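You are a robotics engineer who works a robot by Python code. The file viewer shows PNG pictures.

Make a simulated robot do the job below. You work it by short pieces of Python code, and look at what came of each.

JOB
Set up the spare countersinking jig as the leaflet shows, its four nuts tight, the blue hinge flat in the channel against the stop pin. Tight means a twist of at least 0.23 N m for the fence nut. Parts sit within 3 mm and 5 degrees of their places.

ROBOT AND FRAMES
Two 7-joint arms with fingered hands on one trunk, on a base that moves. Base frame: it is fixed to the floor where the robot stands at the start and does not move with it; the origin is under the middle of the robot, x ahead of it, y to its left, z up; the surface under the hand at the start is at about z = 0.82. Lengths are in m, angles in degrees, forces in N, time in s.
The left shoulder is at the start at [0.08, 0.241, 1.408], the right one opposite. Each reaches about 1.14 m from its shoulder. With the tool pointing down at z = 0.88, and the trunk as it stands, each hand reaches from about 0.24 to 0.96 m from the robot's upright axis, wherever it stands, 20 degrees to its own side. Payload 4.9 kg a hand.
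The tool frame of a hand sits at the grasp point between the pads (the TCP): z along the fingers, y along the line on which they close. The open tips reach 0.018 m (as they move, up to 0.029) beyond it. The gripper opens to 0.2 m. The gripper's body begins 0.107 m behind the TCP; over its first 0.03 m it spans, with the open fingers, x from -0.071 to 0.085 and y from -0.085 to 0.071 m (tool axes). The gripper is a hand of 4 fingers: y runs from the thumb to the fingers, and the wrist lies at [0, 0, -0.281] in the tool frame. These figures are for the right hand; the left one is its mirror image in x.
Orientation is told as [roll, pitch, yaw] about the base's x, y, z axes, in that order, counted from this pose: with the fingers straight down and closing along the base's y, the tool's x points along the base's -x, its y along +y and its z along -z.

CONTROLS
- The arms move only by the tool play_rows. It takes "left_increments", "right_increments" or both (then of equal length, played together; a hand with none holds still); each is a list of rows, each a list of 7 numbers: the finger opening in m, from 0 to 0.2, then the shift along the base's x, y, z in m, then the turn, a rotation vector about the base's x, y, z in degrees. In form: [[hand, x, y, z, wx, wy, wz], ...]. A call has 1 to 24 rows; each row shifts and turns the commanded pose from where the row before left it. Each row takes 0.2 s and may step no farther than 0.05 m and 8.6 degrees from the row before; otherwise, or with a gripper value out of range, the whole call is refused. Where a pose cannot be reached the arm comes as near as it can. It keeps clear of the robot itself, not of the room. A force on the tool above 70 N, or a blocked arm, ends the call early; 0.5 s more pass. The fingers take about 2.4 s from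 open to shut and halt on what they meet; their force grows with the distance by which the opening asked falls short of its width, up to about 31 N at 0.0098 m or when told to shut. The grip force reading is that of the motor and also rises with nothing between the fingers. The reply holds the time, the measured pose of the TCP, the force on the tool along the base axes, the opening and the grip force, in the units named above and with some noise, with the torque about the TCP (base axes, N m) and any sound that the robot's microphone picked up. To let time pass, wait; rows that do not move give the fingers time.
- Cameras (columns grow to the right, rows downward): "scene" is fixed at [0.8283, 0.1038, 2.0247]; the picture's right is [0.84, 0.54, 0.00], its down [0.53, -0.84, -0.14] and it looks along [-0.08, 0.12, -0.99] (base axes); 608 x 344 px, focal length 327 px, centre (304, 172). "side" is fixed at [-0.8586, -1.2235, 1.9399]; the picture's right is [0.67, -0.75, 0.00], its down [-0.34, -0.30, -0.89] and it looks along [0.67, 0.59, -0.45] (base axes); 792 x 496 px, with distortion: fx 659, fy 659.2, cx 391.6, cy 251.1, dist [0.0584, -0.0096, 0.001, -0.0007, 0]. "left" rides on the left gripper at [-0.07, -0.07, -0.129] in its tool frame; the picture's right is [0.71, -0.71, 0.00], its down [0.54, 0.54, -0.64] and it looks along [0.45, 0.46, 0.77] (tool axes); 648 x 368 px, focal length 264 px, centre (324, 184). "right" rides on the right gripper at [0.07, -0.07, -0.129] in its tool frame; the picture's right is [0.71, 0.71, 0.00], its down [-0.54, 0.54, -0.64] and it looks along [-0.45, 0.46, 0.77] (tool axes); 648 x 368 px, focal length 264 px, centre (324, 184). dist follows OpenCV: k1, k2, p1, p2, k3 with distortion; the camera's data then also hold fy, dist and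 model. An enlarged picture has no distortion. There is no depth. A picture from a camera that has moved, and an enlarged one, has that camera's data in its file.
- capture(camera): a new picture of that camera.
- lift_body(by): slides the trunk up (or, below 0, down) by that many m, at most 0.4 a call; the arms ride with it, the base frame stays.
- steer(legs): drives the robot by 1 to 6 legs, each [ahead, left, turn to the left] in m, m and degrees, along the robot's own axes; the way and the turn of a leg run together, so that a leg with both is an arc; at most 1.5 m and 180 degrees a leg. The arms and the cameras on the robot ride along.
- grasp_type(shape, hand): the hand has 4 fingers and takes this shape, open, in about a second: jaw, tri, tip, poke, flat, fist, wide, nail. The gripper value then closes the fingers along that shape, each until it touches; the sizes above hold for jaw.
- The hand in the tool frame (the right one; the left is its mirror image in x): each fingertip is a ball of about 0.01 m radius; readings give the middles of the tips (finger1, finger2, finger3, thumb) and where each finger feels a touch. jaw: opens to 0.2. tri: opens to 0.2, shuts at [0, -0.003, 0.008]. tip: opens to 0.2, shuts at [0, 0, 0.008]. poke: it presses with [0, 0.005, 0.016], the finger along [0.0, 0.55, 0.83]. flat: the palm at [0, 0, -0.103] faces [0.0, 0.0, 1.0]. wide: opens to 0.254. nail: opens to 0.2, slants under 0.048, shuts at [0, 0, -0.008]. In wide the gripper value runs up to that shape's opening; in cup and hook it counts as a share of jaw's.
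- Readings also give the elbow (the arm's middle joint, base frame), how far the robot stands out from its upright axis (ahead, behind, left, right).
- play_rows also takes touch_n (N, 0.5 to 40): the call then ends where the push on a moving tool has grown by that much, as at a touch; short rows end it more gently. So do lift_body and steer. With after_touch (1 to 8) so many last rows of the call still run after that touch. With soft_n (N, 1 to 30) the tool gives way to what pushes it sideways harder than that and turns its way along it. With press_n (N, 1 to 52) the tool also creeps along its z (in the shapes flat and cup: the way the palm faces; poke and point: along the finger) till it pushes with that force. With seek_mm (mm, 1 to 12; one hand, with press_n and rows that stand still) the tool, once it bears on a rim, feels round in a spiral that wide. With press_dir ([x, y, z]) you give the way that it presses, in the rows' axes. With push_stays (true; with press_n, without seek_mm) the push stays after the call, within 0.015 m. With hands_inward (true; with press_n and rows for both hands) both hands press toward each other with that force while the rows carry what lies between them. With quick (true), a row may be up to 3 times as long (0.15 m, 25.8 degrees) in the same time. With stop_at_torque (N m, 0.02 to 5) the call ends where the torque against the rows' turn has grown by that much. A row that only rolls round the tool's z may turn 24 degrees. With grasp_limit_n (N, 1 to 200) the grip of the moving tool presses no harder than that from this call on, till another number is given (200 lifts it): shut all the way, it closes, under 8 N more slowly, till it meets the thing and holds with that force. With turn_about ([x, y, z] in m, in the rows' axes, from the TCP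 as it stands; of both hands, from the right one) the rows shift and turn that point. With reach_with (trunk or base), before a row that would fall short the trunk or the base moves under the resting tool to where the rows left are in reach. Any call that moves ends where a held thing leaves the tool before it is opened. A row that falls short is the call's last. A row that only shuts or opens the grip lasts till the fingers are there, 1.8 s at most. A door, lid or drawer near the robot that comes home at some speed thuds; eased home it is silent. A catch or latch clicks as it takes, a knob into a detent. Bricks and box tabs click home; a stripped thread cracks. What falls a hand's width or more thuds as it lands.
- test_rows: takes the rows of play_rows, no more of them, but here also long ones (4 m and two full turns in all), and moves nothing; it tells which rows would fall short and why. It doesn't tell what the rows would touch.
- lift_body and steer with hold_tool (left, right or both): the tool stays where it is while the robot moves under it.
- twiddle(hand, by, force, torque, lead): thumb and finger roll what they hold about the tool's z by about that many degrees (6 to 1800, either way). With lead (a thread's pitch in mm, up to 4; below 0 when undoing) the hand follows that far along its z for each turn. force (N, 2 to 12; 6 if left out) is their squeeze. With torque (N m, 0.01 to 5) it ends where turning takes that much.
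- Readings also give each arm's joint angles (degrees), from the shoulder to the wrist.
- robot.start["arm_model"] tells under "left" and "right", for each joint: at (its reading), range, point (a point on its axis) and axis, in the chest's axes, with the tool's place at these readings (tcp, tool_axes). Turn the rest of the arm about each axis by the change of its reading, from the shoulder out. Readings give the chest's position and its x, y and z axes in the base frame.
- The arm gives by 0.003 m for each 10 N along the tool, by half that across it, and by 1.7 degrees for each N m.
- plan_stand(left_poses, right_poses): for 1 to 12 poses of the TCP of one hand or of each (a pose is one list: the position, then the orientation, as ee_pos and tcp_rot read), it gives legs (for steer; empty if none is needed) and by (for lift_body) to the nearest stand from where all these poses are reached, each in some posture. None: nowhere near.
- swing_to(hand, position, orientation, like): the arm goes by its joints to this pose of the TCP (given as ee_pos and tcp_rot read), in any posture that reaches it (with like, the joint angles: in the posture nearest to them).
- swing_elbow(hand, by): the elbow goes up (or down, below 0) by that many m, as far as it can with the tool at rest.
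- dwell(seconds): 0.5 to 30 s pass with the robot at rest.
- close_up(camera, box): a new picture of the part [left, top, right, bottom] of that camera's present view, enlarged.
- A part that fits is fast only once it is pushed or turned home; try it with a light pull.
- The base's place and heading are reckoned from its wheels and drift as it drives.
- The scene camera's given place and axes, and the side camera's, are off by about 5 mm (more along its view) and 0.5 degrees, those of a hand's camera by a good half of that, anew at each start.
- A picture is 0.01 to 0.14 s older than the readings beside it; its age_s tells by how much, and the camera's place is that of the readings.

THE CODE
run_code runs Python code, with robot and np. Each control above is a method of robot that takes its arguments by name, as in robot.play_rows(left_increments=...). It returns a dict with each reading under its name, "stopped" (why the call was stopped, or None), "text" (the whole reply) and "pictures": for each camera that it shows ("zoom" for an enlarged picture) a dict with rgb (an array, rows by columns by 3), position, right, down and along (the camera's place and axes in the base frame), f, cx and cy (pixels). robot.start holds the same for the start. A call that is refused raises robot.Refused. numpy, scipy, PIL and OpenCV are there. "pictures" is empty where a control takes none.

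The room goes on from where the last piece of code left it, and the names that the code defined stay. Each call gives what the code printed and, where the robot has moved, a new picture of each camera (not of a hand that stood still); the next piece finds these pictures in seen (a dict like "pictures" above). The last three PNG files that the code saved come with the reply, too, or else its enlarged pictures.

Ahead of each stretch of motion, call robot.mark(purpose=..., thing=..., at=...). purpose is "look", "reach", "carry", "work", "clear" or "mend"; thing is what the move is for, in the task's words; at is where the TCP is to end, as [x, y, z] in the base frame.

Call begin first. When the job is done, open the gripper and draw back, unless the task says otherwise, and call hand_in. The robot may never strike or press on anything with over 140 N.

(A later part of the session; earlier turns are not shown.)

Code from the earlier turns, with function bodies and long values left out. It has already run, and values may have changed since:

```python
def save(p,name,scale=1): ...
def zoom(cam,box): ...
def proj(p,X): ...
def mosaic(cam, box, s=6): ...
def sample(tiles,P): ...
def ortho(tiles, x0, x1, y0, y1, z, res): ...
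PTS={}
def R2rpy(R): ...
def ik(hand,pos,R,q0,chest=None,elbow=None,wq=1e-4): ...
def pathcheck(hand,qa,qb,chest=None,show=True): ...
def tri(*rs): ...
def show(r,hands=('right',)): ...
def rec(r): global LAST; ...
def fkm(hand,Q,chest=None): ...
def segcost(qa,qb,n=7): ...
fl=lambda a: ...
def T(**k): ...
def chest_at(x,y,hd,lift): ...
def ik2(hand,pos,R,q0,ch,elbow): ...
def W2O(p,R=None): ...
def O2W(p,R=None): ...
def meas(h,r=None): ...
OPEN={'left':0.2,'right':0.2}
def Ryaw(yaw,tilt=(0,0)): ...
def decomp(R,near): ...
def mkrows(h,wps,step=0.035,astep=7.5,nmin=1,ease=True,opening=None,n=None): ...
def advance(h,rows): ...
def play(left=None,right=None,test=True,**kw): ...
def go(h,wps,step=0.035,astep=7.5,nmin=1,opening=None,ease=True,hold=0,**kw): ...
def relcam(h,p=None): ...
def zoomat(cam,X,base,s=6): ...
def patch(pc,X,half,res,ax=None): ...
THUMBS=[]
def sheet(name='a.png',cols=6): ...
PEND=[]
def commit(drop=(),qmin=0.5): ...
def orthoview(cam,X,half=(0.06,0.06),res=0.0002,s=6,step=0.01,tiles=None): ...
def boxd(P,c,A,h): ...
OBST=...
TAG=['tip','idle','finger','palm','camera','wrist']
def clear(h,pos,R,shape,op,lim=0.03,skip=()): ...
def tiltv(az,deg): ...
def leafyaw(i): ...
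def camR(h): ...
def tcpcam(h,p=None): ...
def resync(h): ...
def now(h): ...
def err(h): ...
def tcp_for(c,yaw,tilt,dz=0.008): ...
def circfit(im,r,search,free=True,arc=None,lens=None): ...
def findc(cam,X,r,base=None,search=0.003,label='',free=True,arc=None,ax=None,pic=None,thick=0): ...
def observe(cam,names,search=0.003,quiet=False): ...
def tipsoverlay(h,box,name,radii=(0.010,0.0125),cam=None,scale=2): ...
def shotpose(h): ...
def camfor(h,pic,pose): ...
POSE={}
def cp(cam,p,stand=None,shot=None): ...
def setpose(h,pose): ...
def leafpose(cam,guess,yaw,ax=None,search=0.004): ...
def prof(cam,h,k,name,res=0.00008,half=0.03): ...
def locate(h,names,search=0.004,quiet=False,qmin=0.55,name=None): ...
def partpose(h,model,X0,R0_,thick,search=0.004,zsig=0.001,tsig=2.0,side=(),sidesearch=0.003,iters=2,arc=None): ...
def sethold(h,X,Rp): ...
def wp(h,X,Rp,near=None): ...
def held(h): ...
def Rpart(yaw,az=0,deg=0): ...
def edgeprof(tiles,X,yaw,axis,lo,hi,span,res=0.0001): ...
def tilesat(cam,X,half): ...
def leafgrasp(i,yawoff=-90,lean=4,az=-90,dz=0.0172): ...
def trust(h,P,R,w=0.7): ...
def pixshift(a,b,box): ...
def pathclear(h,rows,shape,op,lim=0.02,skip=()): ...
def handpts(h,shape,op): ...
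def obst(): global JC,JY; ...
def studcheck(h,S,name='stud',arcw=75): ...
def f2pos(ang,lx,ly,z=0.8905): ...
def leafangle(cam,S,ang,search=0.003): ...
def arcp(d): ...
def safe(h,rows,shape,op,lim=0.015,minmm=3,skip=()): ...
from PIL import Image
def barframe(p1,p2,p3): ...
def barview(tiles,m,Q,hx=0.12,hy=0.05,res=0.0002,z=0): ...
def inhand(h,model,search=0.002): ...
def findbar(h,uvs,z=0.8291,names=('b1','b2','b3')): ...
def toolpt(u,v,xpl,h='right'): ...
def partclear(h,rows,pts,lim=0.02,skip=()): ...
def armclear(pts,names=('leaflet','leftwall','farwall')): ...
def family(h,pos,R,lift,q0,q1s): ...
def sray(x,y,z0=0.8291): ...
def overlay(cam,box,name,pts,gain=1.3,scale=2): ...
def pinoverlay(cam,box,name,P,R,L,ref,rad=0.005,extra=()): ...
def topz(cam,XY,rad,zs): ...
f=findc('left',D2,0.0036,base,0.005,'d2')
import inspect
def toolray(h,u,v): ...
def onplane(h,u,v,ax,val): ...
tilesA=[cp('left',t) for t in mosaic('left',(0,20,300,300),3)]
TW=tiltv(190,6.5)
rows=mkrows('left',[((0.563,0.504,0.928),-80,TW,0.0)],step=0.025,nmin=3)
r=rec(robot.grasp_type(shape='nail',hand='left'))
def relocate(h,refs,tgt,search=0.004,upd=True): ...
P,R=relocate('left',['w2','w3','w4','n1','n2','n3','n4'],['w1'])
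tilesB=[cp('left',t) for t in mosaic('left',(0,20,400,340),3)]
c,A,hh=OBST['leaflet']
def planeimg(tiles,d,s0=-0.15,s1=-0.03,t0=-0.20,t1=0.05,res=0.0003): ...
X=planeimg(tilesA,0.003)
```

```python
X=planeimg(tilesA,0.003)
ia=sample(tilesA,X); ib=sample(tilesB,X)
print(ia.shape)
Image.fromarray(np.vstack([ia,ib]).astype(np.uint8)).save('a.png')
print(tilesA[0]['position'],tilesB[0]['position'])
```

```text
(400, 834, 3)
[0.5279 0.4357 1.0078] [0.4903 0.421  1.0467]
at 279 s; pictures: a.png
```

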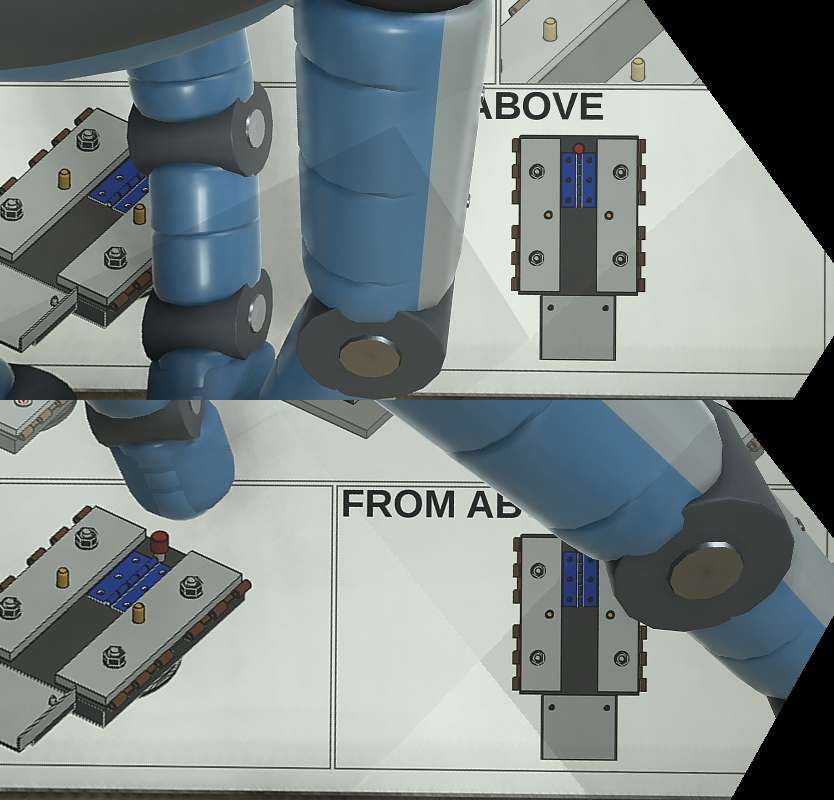

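```python
trust('left',P,R,0.7)
def wtcp(W,z): return np.array([W[0]-0.0004,W[1],z])
W=PTS['w1']
robot.mark(purpose='reach',thing='washer',at=list(W2O(wtcp(W,0.8348))))
rows=mkrows('left',[((0.572,W[1],0.905),-80,TW,0.10),(wtcp(W,0.868),-80,TW,0.04),(wtcp(W,0.848),-80,TW,0.021)],n=11)
for i,w in enumerate(rows): w[0]=max(0.021,0.191-0.0175*(i+1))
rows+=[[0.021,0,0,0,0,0,0]]
print(np.round(rows,4))
lag=[[min(0.2,w[0]+0.025)]+list(w[1:]) for w in rows[:-2]]
print(pathclear('left',lag,'tip',None,0.02)); print(pathclear('left',rows[-4:],'nail',None,0.0))
print(clear('left',wtcp(W,0.8348),Ryaw(-80,TW),'nail',0.021,0.012))
```

```text
[[ 0.1735  0.0014  0.0004 -0.0043 -0.0256  0.001   0.0728]
 [ 0.156   0.0032  0.0007 -0.0085 -0.0476  0.002   0.1356]
 [ 0.1385  0.0036  0.0004 -0.0082 -0.0279  0.0012  0.0794]
 [ 0.121   0.0046 -0.     -0.0078 -0.0018  0.0001  0.0052]
 [ 0.1035  0.0064 -0.0001 -0.0073  0.      0.      0.    ]
 [ 0.086   0.0068 -0.0001 -0.0071  0.      0.      0.    ]
 [ 0.0685  0.0057 -0.0001 -0.0072  0.      0.      0.    ]
 [ 0.051   0.0031 -0.     -0.0077  0.      0.      0.    ]
 [ 0.0335  0.0002 -0.     -0.0084  0.      0.      0.    ]
 [ 0.021   0.      0.     -0.0091  0.      0.      0.    ]
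 [ 0.021   0.      0.     -0.0047  0.      0.      0.    ]
 [ 0.021   0.      0.      0.      0.      0.      0.    ]]
{('leaflet', 'tip'): (9.2, 6), ('leaflet', 'finger'): (12.1, 9), ('wboard', 'tip'): (1.9, 9), ('table', 'tip'): (9.1, 9), ('wrail', 'tip'): (13.7, 9), ('lbase', 'tip'): (17.0, 9)}
{}
[('wboard', 'tip', 1.3), ('leaflet', 'finger', 3.0), ('wrail', 'tip', 3.5), ('wboard', 'idle', 8.1), ('table', 'tip', 8.5), ('leaflet', 'tip', 10.2), ('wboard', 'finger', 10.8), ('wrail', 'idle', 11.5)]
at 279 s; pictures: none, as the robot has not moved
```

```python
rows=mkrows('left',[((0.570,W[1],0.905),-80,TW,0.10),(wtcp(W,0.868)-[0.003,0,0],-80,TW,0.04),(wtcp(W,0.849),-80,TW,0.021)],n=13)
for i,w in enumerate(rows): w[0]=max(0.021,0.191-0.018*(i+1))
r=play(left=rows,grasp_limit_n=5); show(r,('left',))
P,R=relocate('left',['w3','w4','n1','n2','n3','w1'],['w1'],upd=False); sheet('b.png',8)
z=zoom('left',(230,80,420,220)); save(z,'a.png',1.5)
```

```text
t 282.1 stopped: None
  left pos [0.6018, 0.5056, 0.8474] rot [6.3, 0.1, -80.4] F [-0.8, -0.3, 0.0] T [0.01, -0.02, -0.02] open 0.0249 grip 2.5
   q [2.0, -45.4, 44.6, 103.9, 32.4, -64.6, -5.0] elbow [0.2088, 0.3857, 1.2935] chest [0.2468, 0.048, 1.6288]
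   tips [[-0.1461, 0.0002, -0.0124], [0.0001, 0.02, -0.0075], [0.1414, -0.0004, -0.0088], [-0.0002, -0.0254, -0.0081]]
   > left joints allow a turn about the tool's z of: [200.0, -20.0]
locate [('w3', 0.76), ('w4', 0.79), ('n2', 0.85), ('n3', 0.57), ('w1', 1.0)] P [0.5971 0.5055 0.8479] -cmd [-0.52  0.06 -1.1 ] shot [ 1.4  -1.29  0.61] sd [0.22 0.24 0.29] res [-0.1  0.1  0.5  0.4 -0.2 -0.1 -0.1 -0.3 -0.3 -0. ]
left w1 d mm [-0.04  0.03] r 5.33 q 0.99
at 282 s; pictures: scene, left, side, b.png, a.png
```

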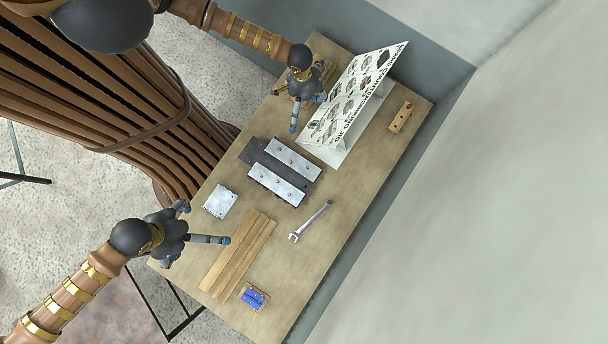

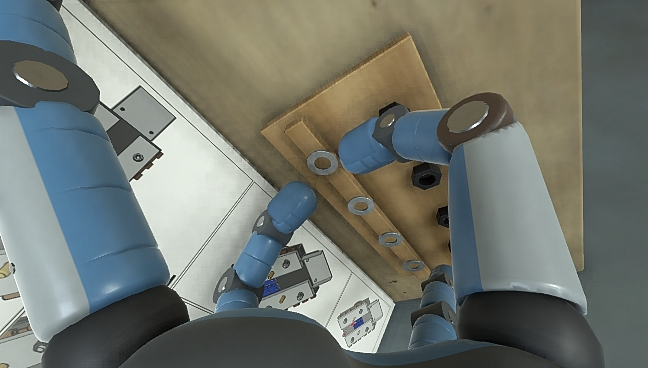

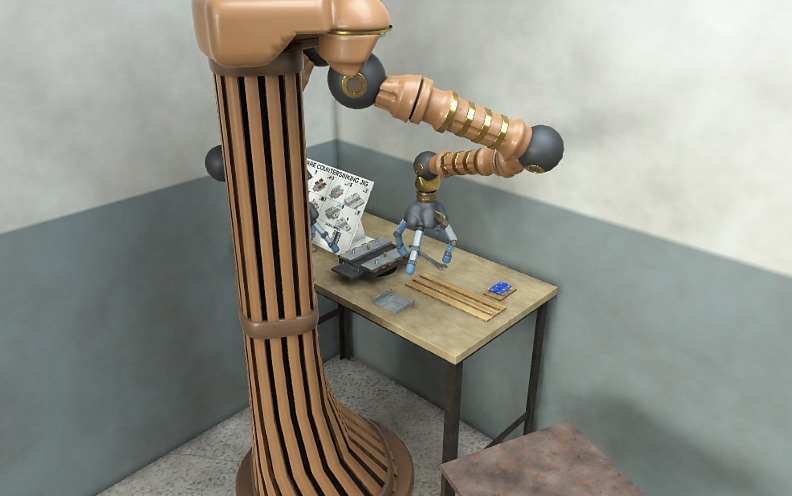

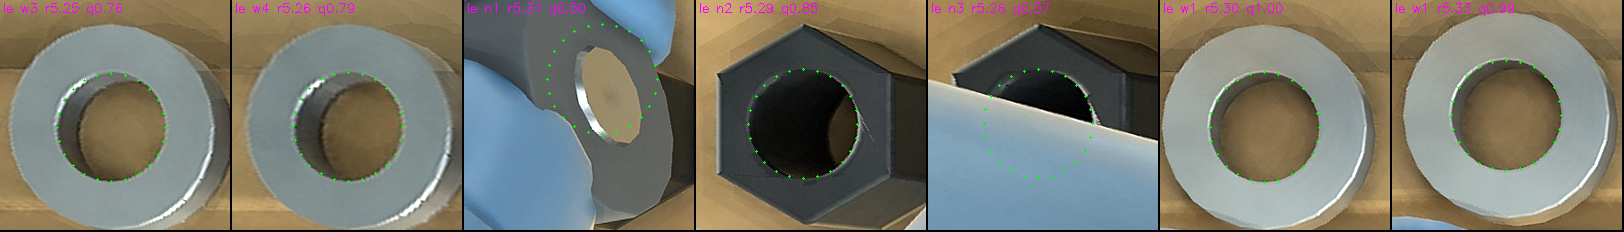

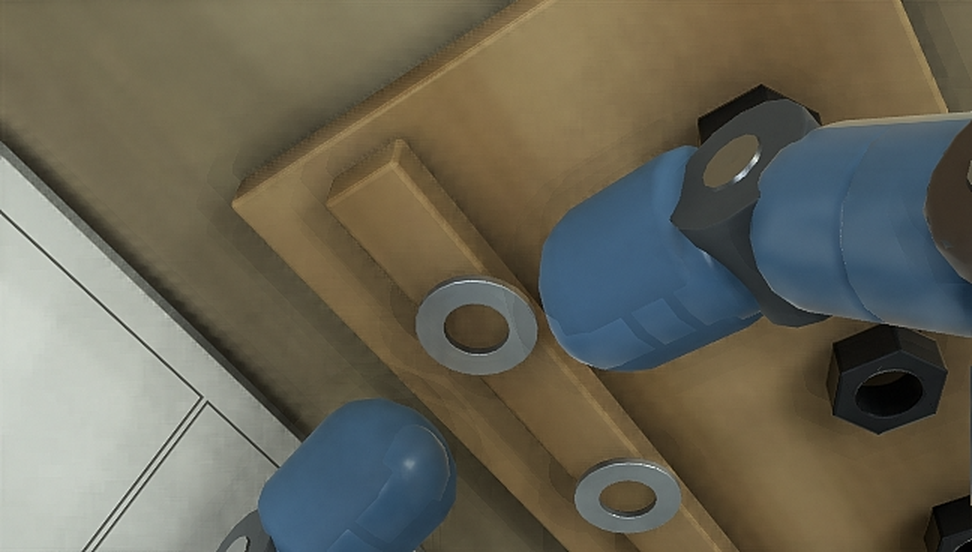

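```python
trust('left',P,R,0.8)
rows=mkrows('left',[(wtcp(W,0.8350),-80,TW,0.021)],step=0.004,nmin=4)
r=play(left=rows+[[0.021,0,0,0,0,0,0]]*2,touch_n=3); show(r,('left',))
P,R=relocate('left',['w3','w4','n2','w1','w2'],['w1'],upd=False); THUMBS.clear()
z=zoom('left',(260,120,400,230)); save(z,'a.png',1.5)
for t in r['left_fingertips']: print(np.round(P+R@np.array(t),4))
```

```text
t 283.8 stopped: stopped in row 6 (left hand): the force on the tool changed by as much as was asked; the commanded pose now lies on the row's line, as far along as the tool got
  left pos [0.6039, 0.5058, 0.8378] rot [6.3, 0.1, -80.4] F [0.5, -0.5, 0.1] T [0.04, 0.0, 0.01] open 0.022 grip 0.0
   q [1.6, -44.6, 44.5, 102.0, 32.1, -63.6, -5.3] elbow [0.2147, 0.3815, 1.2898] chest [0.2468, 0.048, 1.6288]
   tips [[-0.1461, 0.0002, -0.0124], [0.0001, 0.02, -0.0075], [0.1458, 0.0001, -0.0132], [0.0, -0.0197, -0.0083]]
   > left_touch: [-, -, -, [0.001, -0.047, -0.0052]]
   > left joints allow a turn about the tool's z of: [200.0, -30.0]
   > stopped in row 6 (left hand): the force on the tool changed by as much as was asked; the commanded pose now lies on the row's line, as far along as the tool got
locate [('w3', 0.82), ('w4', 0.96), ('n2', 0.67), ('w1', 1.0), ('w2', 0.9)] P [0.598  0.5056 0.8367] -cmd [-0.01 -1.38  0.57] shot [ 0.4 -1.2 -0.3] sd [0.22 0.24 0.29] res [-0.5  0.1 -0.4  0.3  0.4 -0.2  0.2 -0.3  0.1 -0. ]
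left w1 d mm [0.06 0.02] r 5.32 q 0.99
[0.6225 0.3616 0.8487]
[0.6167 0.509  0.8463]
[0.571  0.6489 0.8501]
[0.5778 0.502  0.8427]
at 284 s; pictures: scene, left, side, a.png
```

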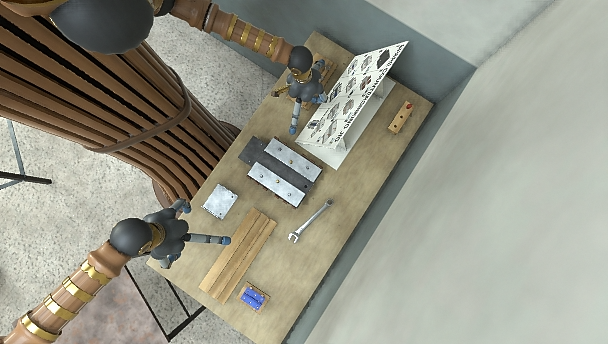

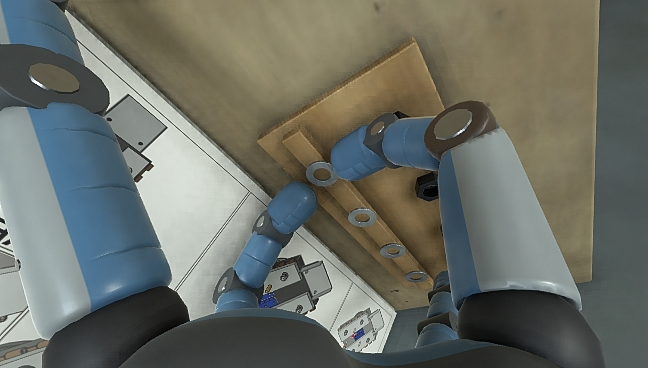

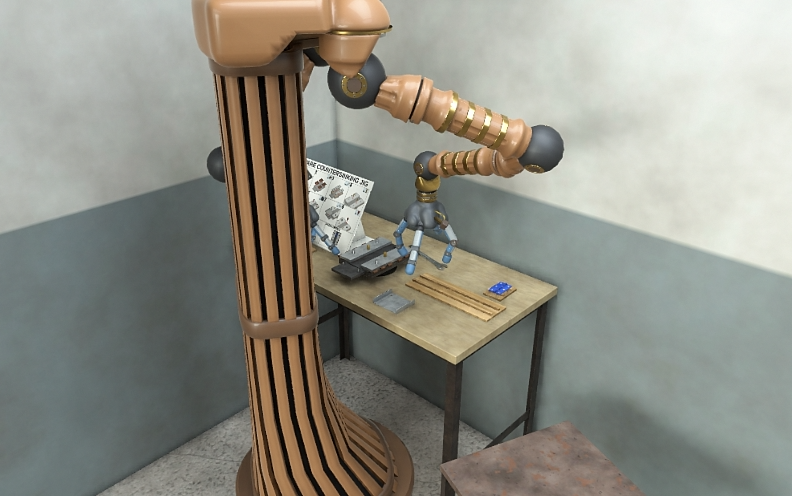

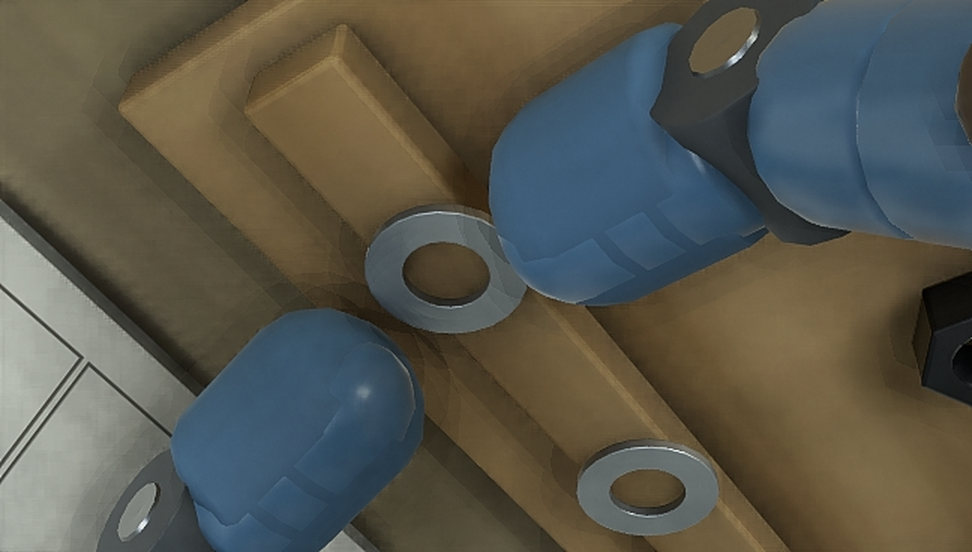

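```python
trust('left',P,R,1.0)
TW=tiltv(190,5.0)
rows=mkrows('left',[(wtcp(W,0.8355),-80,TW,0.021)],n=2)
r=play(left=rows+[[0.021,0,0,0,0,0,0]]*3,touch_n=5); show(r,('left',))
P,R=relocate('left',['w3','w4','n2','w1','w2'],['w1'],upd=False); THUMBS.clear()
z=zoom('left',(200,120,420,310)); save(z,'a.png',1.5)
for t in r['left_fingertips']: print(np.round(P+R@np.array(t),4))
```

```text
t 284.9 stopped: None
  left pos [0.6032, 0.5066, 0.8366] rot [5.0, -0.2, -80.5] F [-0.8, -0.3, 1.8] T [0.0, 0.09, -0.02] open 0.0211 grip 0.1
   q [0.7, -44.3, 45.2, 101.5, 32.5, -64.9, -5.3] elbow [0.2146, 0.3869, 1.2898] chest [0.2465, 0.0478, 1.6288]
   tips [[-0.1461, 0.0002, -0.0124], [0.0001, 0.02, -0.0075], [0.1458, 0.0001, -0.0132], [0.0, -0.0197, -0.0083]]
   > left_mean force: [-0.16, -0.12, 1.89]
   > left_touch: [-, -, -, [-0.0003, -0.0478, -0.0041]]
   > right_mean force: [-0.36, -0.35, 0.07]
   > left joints allow a turn about the tool's z of: [200.0, -30.0]
locate [('w3', 0.82), ('w4', 0.97), ('n2', 0.69), ('w1', 1.0), ('w2', 0.86)] P [0.5972 0.5061 0.8358] -cmd [-0.41  0.64  0.3 ] shot [ 0.54 -1.14 -0.2 ] sd [0.22 0.24 0.29] res [-0.4  0.2 -0.3  0.2  0.1 -0.7  0.2 -0.   0.2  0.1]
left w1 d mm [ 0.03 -0.01] r 5.32 q 1.0
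[0.622  0.3621 0.8485]
[0.6161 0.5096 0.8451]
[0.5704 0.6494 0.8486]
[0.5771 0.5025 0.8423]
at 285 s; pictures: scene, side, a.png
```

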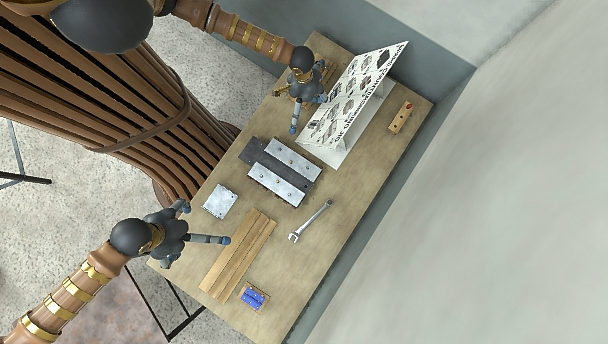

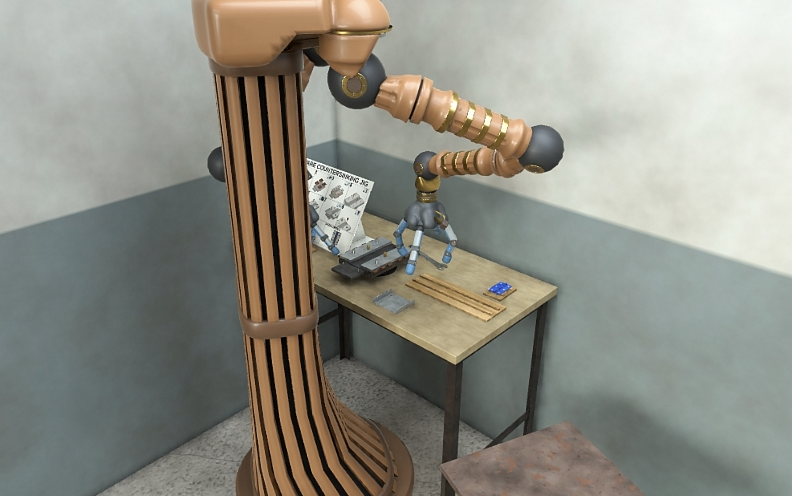

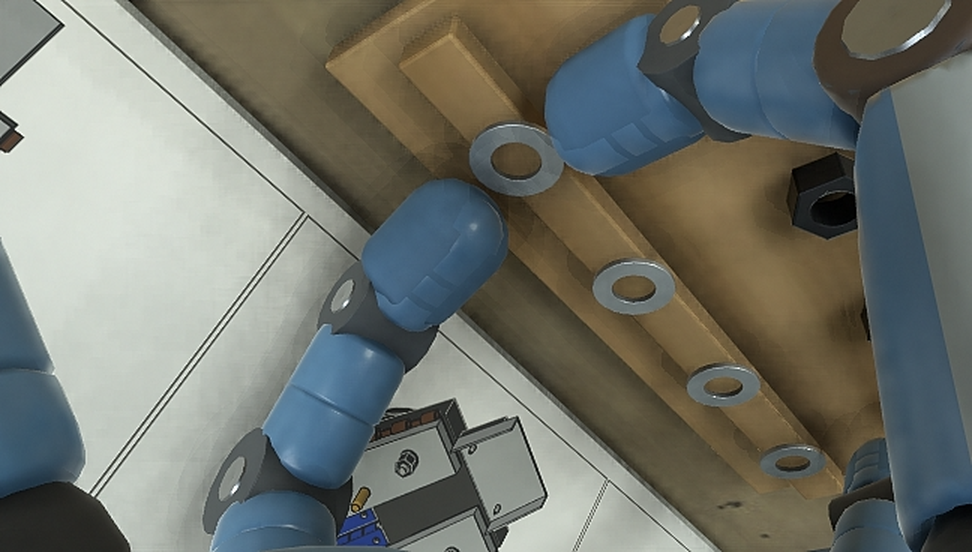

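```python
trust('left',P,R,1.0)
robot.mark(purpose='carry',thing='washer',at=list(W2O([PTS['sNL'][0],PTS['sNL'][1],0.888])))
rows=[[0,0,0,0,0,0,0]]+[[0,-0.087*d,0,d,0,0,0] for d in(0.001,0.003,0.006,0.008,0.008,0.004)]
r=play(left=rows,grasp_limit_n=5); show(r,('left',))
z=zoom('left',(260,100,400,230)); save(z,'a.png',1.5)
```

```text
t 287.1 stopped: None
  left pos [0.601, 0.5056, 0.8638] rot [5.3, -0.2, -80.4] F [0.3, 0.5, -0.3] T [0.0, 0.0, -0.01] open 0.0113 grip 5.1
   q [1.8, -46.2, 45.6, 106.1, 33.3, -67.6, -4.5] elbow [0.2037, 0.3899, 1.2992] chest [0.2467, 0.048, 1.6288]
   tips [[-0.122, -0.0004, 0.004], [-0.0001, 0.0164, -0.0082], [0.1226, 0.0001, 0.0035], [0.0002, -0.0147, -0.0078]]
   > left_touch: [-, [-0.0005, 0.0103, -0.0002], -, [0.0003, -0.0092, 0.0]]
   > left joints allow a turn about the tool's z of: [200.0, -30.0]
at 287 s; pictures: scene, left, side, a.png
```

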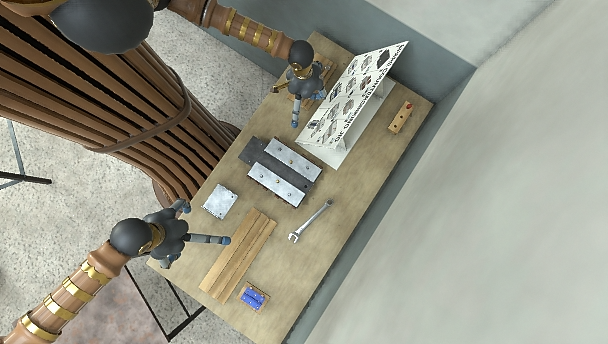

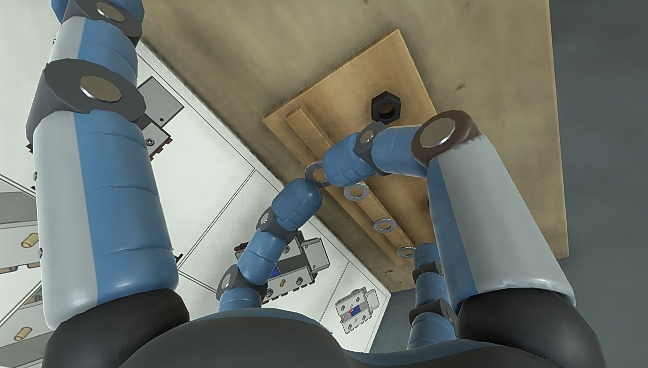

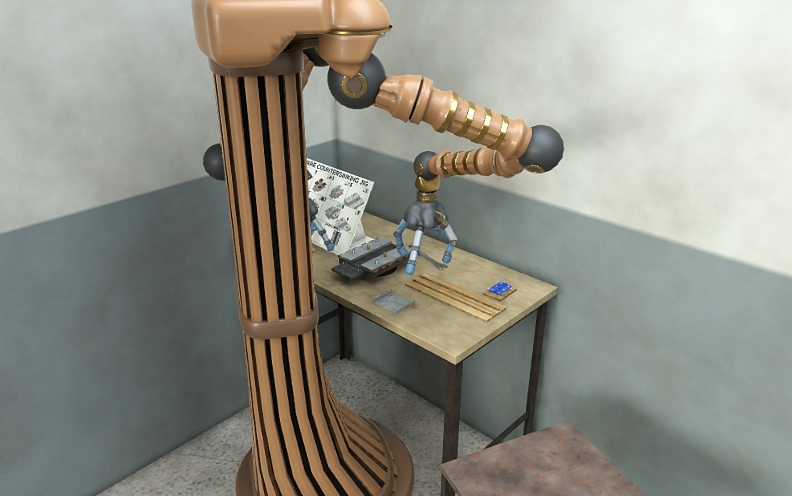

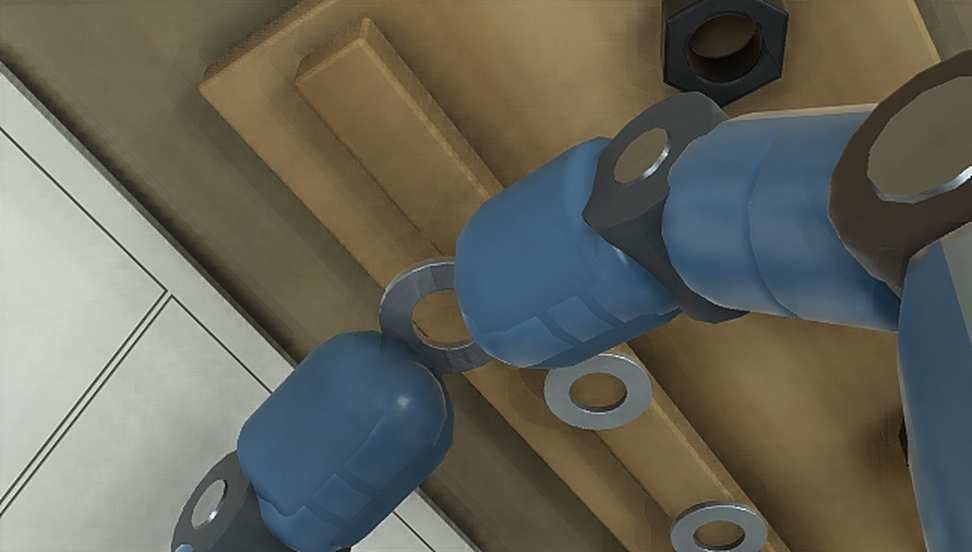

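```python
_hp=handpts
def handpts(h,shape,op):
    if shape=='nh':
        a=_hp(h,'nail',op); b=_hp(h,'held',op); S=np.vstack([a[a[:,4]!=1],b[b[:,4]==1]])
        return S
    return _hp(h,shape,op)
OBST['leaves']=(OBST['leaves'][0],OBST['leaves'][1],OBST['leaves'][2]) 
S=PTS['sNL']
rows=mkrows('left',[((0.594,0.47,0.915),-80,tiltv(190,4),0),((0.603,0.36,0.930),-64,tiltv(190,2),0),((S[0]-0.002,S[1]+0.012,0.924),-33,(0,0),0),((S[0],S[1],0.899),-31,(0,0),0)],step=0.03,astep=7)
print(len(rows))
safe('left',rows,'nh',0.011,0.015,minmm=4)
r=play(left=rows+[[0,0,0,0,0,0,0]]); show(r,('left',))
P,R=locate('left',['sNL','sNR','sFL','sFR','hS']); PEND.clear()
f=findc('left',P+R@np.array([0,0.0005,0]),0.00533,None,0.0015,'washer',free=False,ax=(R[:,0],-R[:,1]))
print('in hand',R.T@(f['X']-P),f['q'])
sheet('b.png')
z=zoom('left',(260,100,400,230)); save(z,'a.png',1.5)
```

```text
13
clearance {('sNL', 'tip'): (6.4, 12), ('leaves', 'idle'): (6.5, 12)}
t 290.0 stopped: None
  left pos [0.6275, 0.2761, 0.8986] rot [0.0, 0.3, -32.3] F [1.0, 0.3, 0.9] T [0.01, 0.02, -0.01] open 0.0115 grip 4.8
   q [8.1, -39.4, 20.2, 122.1, 12.7, -84.8, 66.4] elbow [0.2267, 0.3277, 1.2598] chest [0.2488, 0.0468, 1.6291]
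   tips [[-0.122, -0.0004, 0.004], [-0.0001, 0.0164, -0.0082], [0.1226, 0.0001, 0.0035], [0.0002, -0.0147, -0.0078]]
   > left_touch: [-, [0.0011, 0.0106, 0.0002], -, [0.0002, -0.0089, 0.0002]]
   > left joints allow a turn about the tool's z of: [300.0, 0.0]
Traceback (most recent call last):
  File "code177", line 13, in <module>
    P,R=locate('left',['sNL','sNR','sFL','sFR','hS']); PEND.clear()
        ~~~~~~^^^^^^^^^^^^^^^^^^^^^^^^^^^^^^^^^^^^^^^
  File "code38", line 16, in locate
    oo,Rc=campose(obs[0]['pic'],np.zeros(6),STAND[CURSTAND],s.x); R=Rc@camR(h).T; P=oo-R@MOUNT[h]
                  ~~~^^^
IndexError: list index out of range
at 290 s; pictures: scene, left, side, 1424_zoom.png, 1425_zoom.png
```

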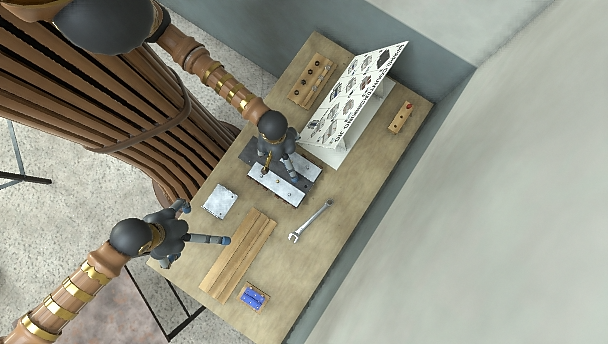

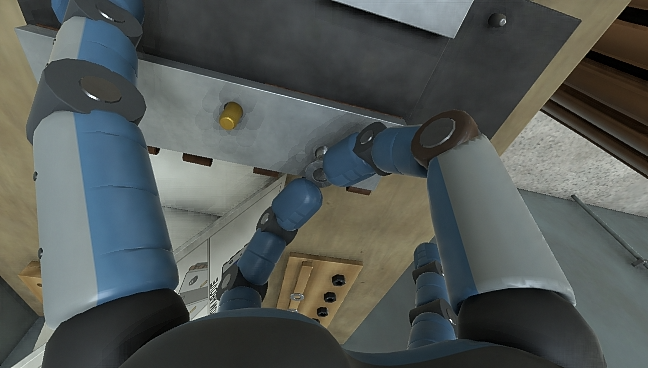

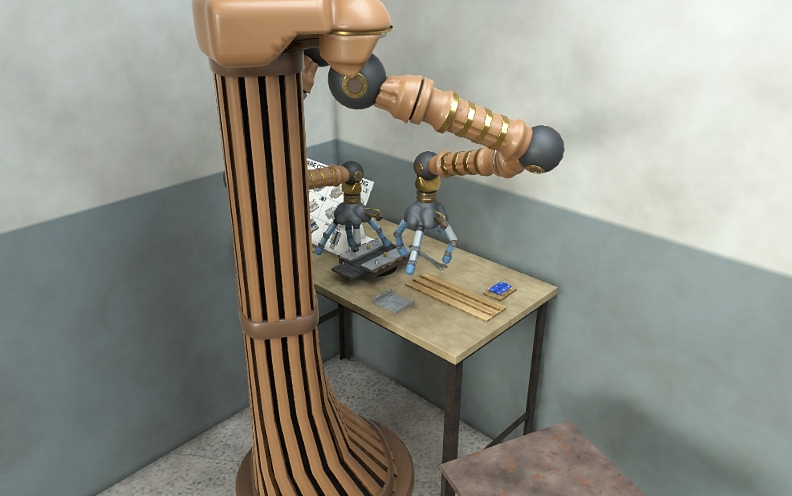

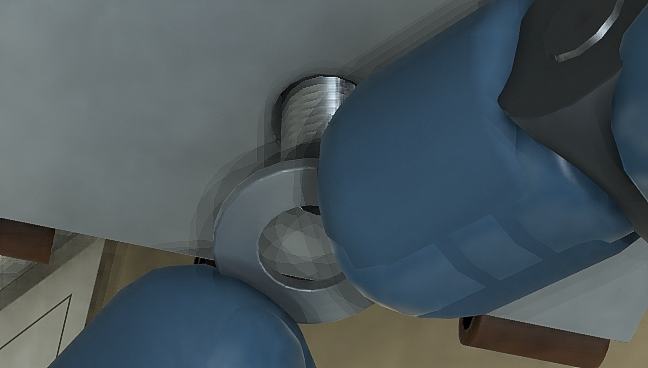

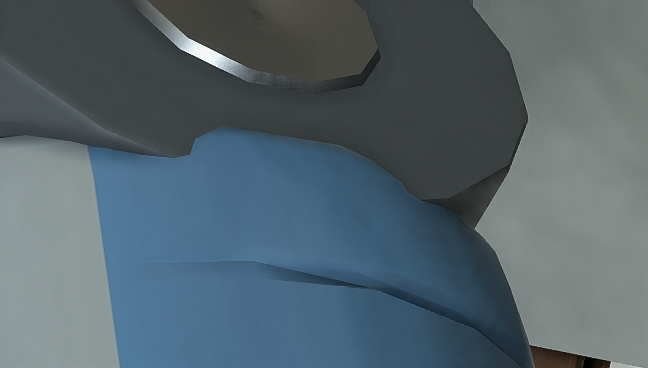

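```python
PEND.clear(); THUMBS.clear(); POSE.pop('left',None)
P,R=now('left'); print(P)
def circ(C,r,ax=None,n=48):
    ex,ey=(np.array([1.,0,0]),np.array([0,1.,0])) if ax is None else ax
    a=np.linspace(0,2*np.pi,n); return C+r*(np.cos(a)[:,None]*ex+np.sin(a)[:,None]*ey)
base=robot.capture(camera='left')['pictures']['left']
P,R=O2W(*tcpcam('left',base)); print(P)
f=findc('left',P+R@np.array([0,0.0005,0]),0.00533,base,0.0015,'washer',free=False,ax=(R[:,0],-R[:,1]))
print('in hand',R.T@(f['X']-P),f['q'])
f2=findc('left',P+R@np.array([0,0.0005,0]),0.00995,base,0.0015,'washerO',free=False,ax=(R[:,0],-R[:,1]))
print('in hand',R.T@(f2['X']-P),f2['q'])
sheet('b.png')
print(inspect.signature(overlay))
S=PTS['sNL']; B=np.array([S[0],S[1],0.8776])
overlay('left',(290,135,350,195),'a.png',[(circ(B,0.005),(255,0,0)),(circ(S-[0,0,0.001],0.005),(255,0,0)),(circ(S,0.004),(255,255,0)),(circ(f['X'],0.00533),(0,255,0)),(circ(f['X'],0.01),(0,255,0))])
pr=robot.capture(camera='right')['pictures']['right']; uv=proj(cp('right',pr),S); print(uv)
save(zoom('right',(uv[0]-25,uv[1]-20,uv[0]+25,uv[1]+15)),'c.png',1.5)
```

```text
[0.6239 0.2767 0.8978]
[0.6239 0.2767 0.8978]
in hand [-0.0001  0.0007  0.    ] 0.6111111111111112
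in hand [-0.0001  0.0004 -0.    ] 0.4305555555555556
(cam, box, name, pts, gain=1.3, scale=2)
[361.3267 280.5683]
at 290 s; pictures: b.png, a.png, c.png
```

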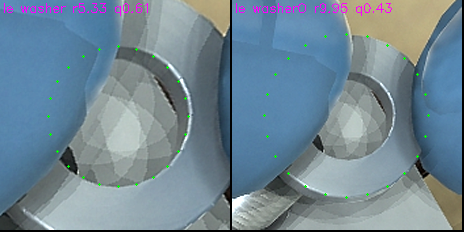

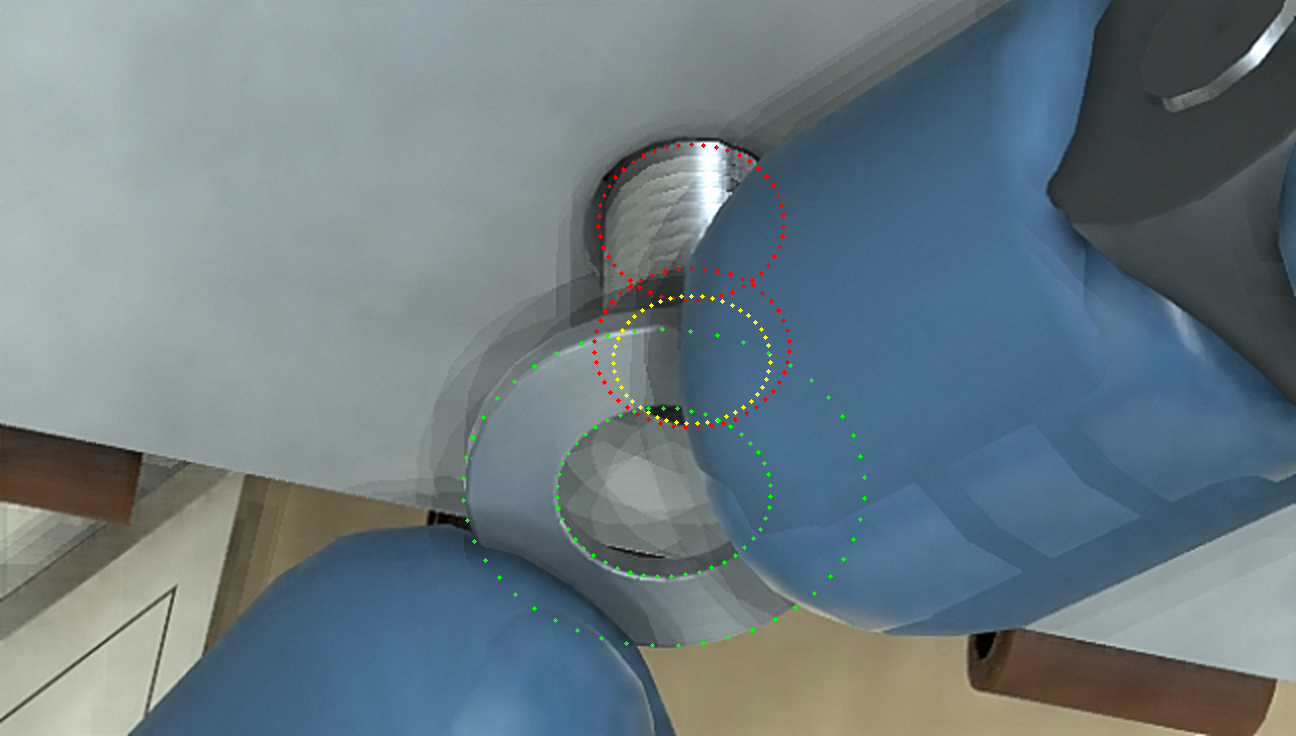

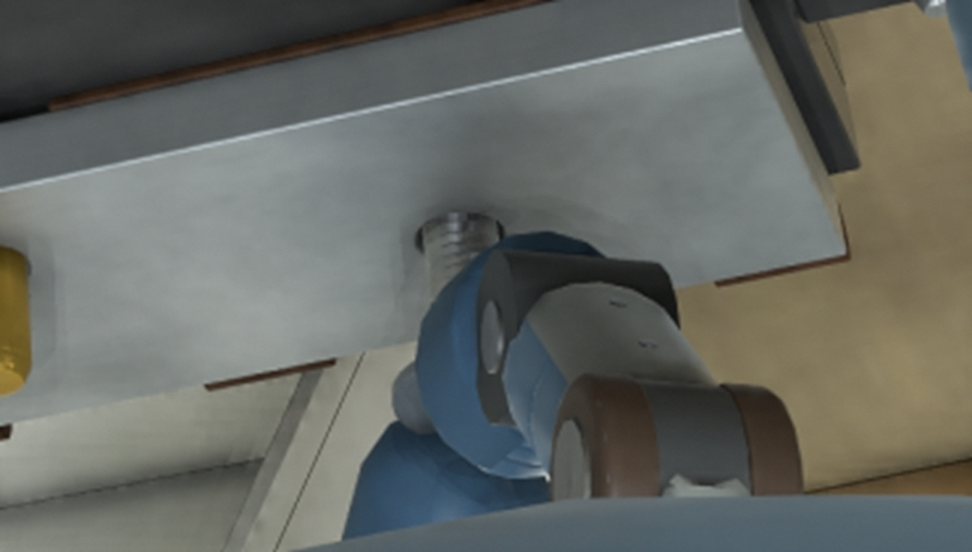

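```python
WH=np.array([-0.0001,0.0007,0.0])
def wover(S,name='a.png'):
    POSE.pop('left',None)
    Ps=[O2W(*tcpcam('left',robot.capture(camera='left')['pictures']['left'])) for _ in range(1)]
    P,R=Ps[0]
    f=findc('left',P+R@WH,0.00533,None,0.001,'washer',free=False,ax=(R[:,0],-R[:,1])); THUMBS.clear()
    B=np.array([S[0],S[1],0.8776])
    print('P',P,'washer',f['X'],'in hand',np.round(R.T@(f['X']-P)*1000,2),'q',round(f['q'],2),'washer-stud mm',np.round((f['X']-S)*1000,2))
    overlay('left',(290,135,350,195),name,[(circ(B,0.005),(255,0,0)),(circ(S-[0,0,0.001],0.005),(255,0,0)),(circ(S,0.004),(255,255,0)),(circ(f['X'],0.00533),(0,255,0))])
    return P,R,f['X']
def wpose(S,z,yaw,tl): return np.array([S[0],S[1],z])-Ryaw(yaw,tl)@WH
P,R=now('left'); trust('left',P+[0.0003,0,0],R,0.8)
rows=mkrows('left',[(wpose(S,0.8938,-32,(0,0)),-32,(0,0),0)],n=3)
r=play(left=rows+[[0,0,0,0,0,0,0]],touch_n=2.5); show(r,('left',))
P,R,Wc=wover(S)
```

```text
t 290.9 stopped: None
  left pos [0.6248, 0.2713, 0.8926] rot [-0.1, 0.2, -32.4] F [-0.3, 0.5, 0.5] T [0.03, 0.02, 0.01] open 0.0115 grip 5.0
   q [8.3, -39.5, 19.5, 121.5, 12.3, -84.0, 66.6] elbow [0.2205, 0.326, 1.2599] chest [0.2484, 0.0467, 1.6292]
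   tips [[-0.122, -0.0004, 0.004], [-0.0001, 0.0164, -0.0082], [0.1226, 0.0001, 0.0035], [0.0002, -0.0147, -0.0078]]
   > left_touch: [-, [0.0014, 0.0099, 0.0], -, [0.0005, -0.0085, 0.0001]]
   > left joints allow a turn about the tool's z of: [300.0, 0.0]
P [0.6213 0.2723 0.8931] washer [0.6218 0.2728 0.8931] in hand [-0.11  0.71 -0.  ] q 0.68 washer-stud mm [-1.87 -1.42  2.84]
at 291 s; pictures: scene, left, side, a.png
```

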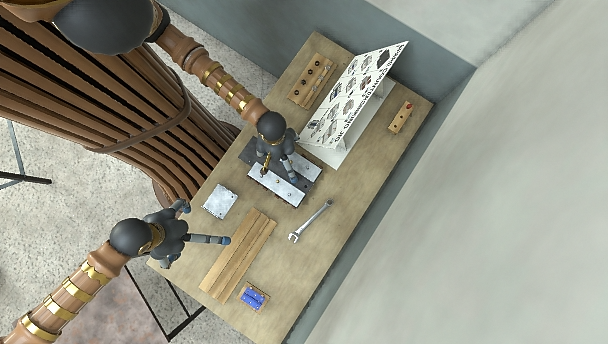

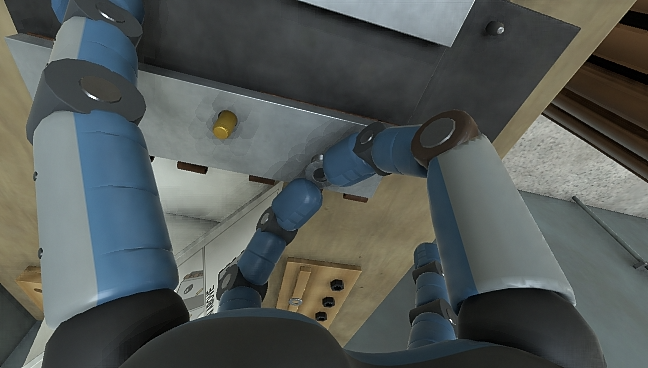

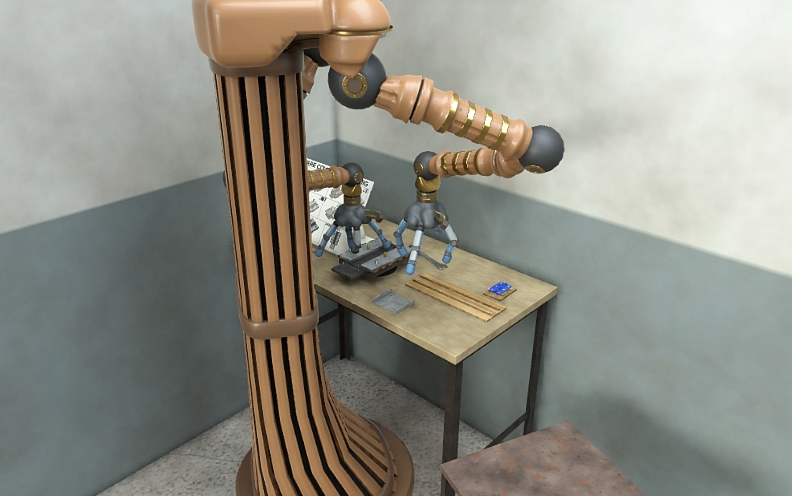

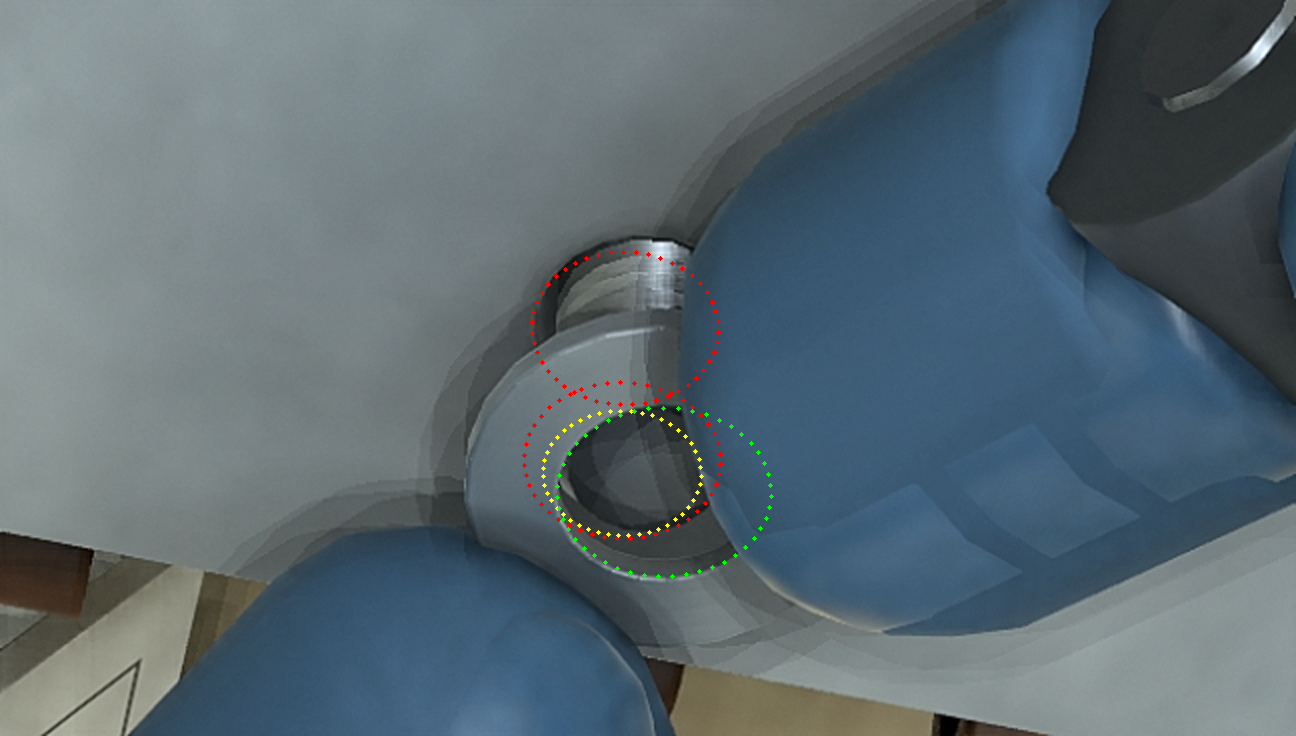

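```python
d=W2O([0.0006,0.0006,0])-W2O([0,0,0])
rows=[[0,d[0],d[1],-0.0003,0,0,0],[0,0,0,-0.0007,0,0,0]]+[[0,0,0,-0.0015,0,0,0]]*4+[[0,0,0,0,0,0,0]]
r=play(left=rows,touch_n=2.5); show(r,('left',))
P,R,Wc=wover(S)
```

```text
t 292.5 stopped: stopped in row 5 (left hand): the force on the tool changed by as much as was asked; the commanded pose now lies on the row's line, as far along as the tool got
  left pos [0.6256, 0.2727, 0.8902] rot [0.2, 0.1, -32.3] F [0.1, -0.3, -0.3] T [0.0, -0.01, -0.01] open 0.0115 grip 4.8
   q [8.4, -39.6, 19.2, 121.3, 11.9, -83.3, 66.8] elbow [0.2212, 0.3245, 1.2608] chest [0.2486, 0.0468, 1.6291]
   tips [[-0.122, -0.0004, 0.004], [-0.0006, 0.0156, -0.0087], [0.1226, 0.0001, 0.0035], [0.0002, -0.0147, -0.0078]]
   > left_touch: [-, [-0.0007, 0.0088, -0.0006], -, [0.0004, -0.0094, 0.0016]]
   > left joints allow a turn about the tool's z of: [300.0, 0.0]
   > stopped in row 5 (left hand): the force on the tool changed by as much as was asked; the commanded pose now lies on the row's line, as far along as the tool got
P [0.6233 0.2712 0.8908] washer [0.6237 0.2717 0.8908] in hand [-0.05  0.64  0.  ] q 0.57 washer-stud mm [ 0.01 -2.53  0.58]
at 293 s; pictures: scene, side, a.png
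```

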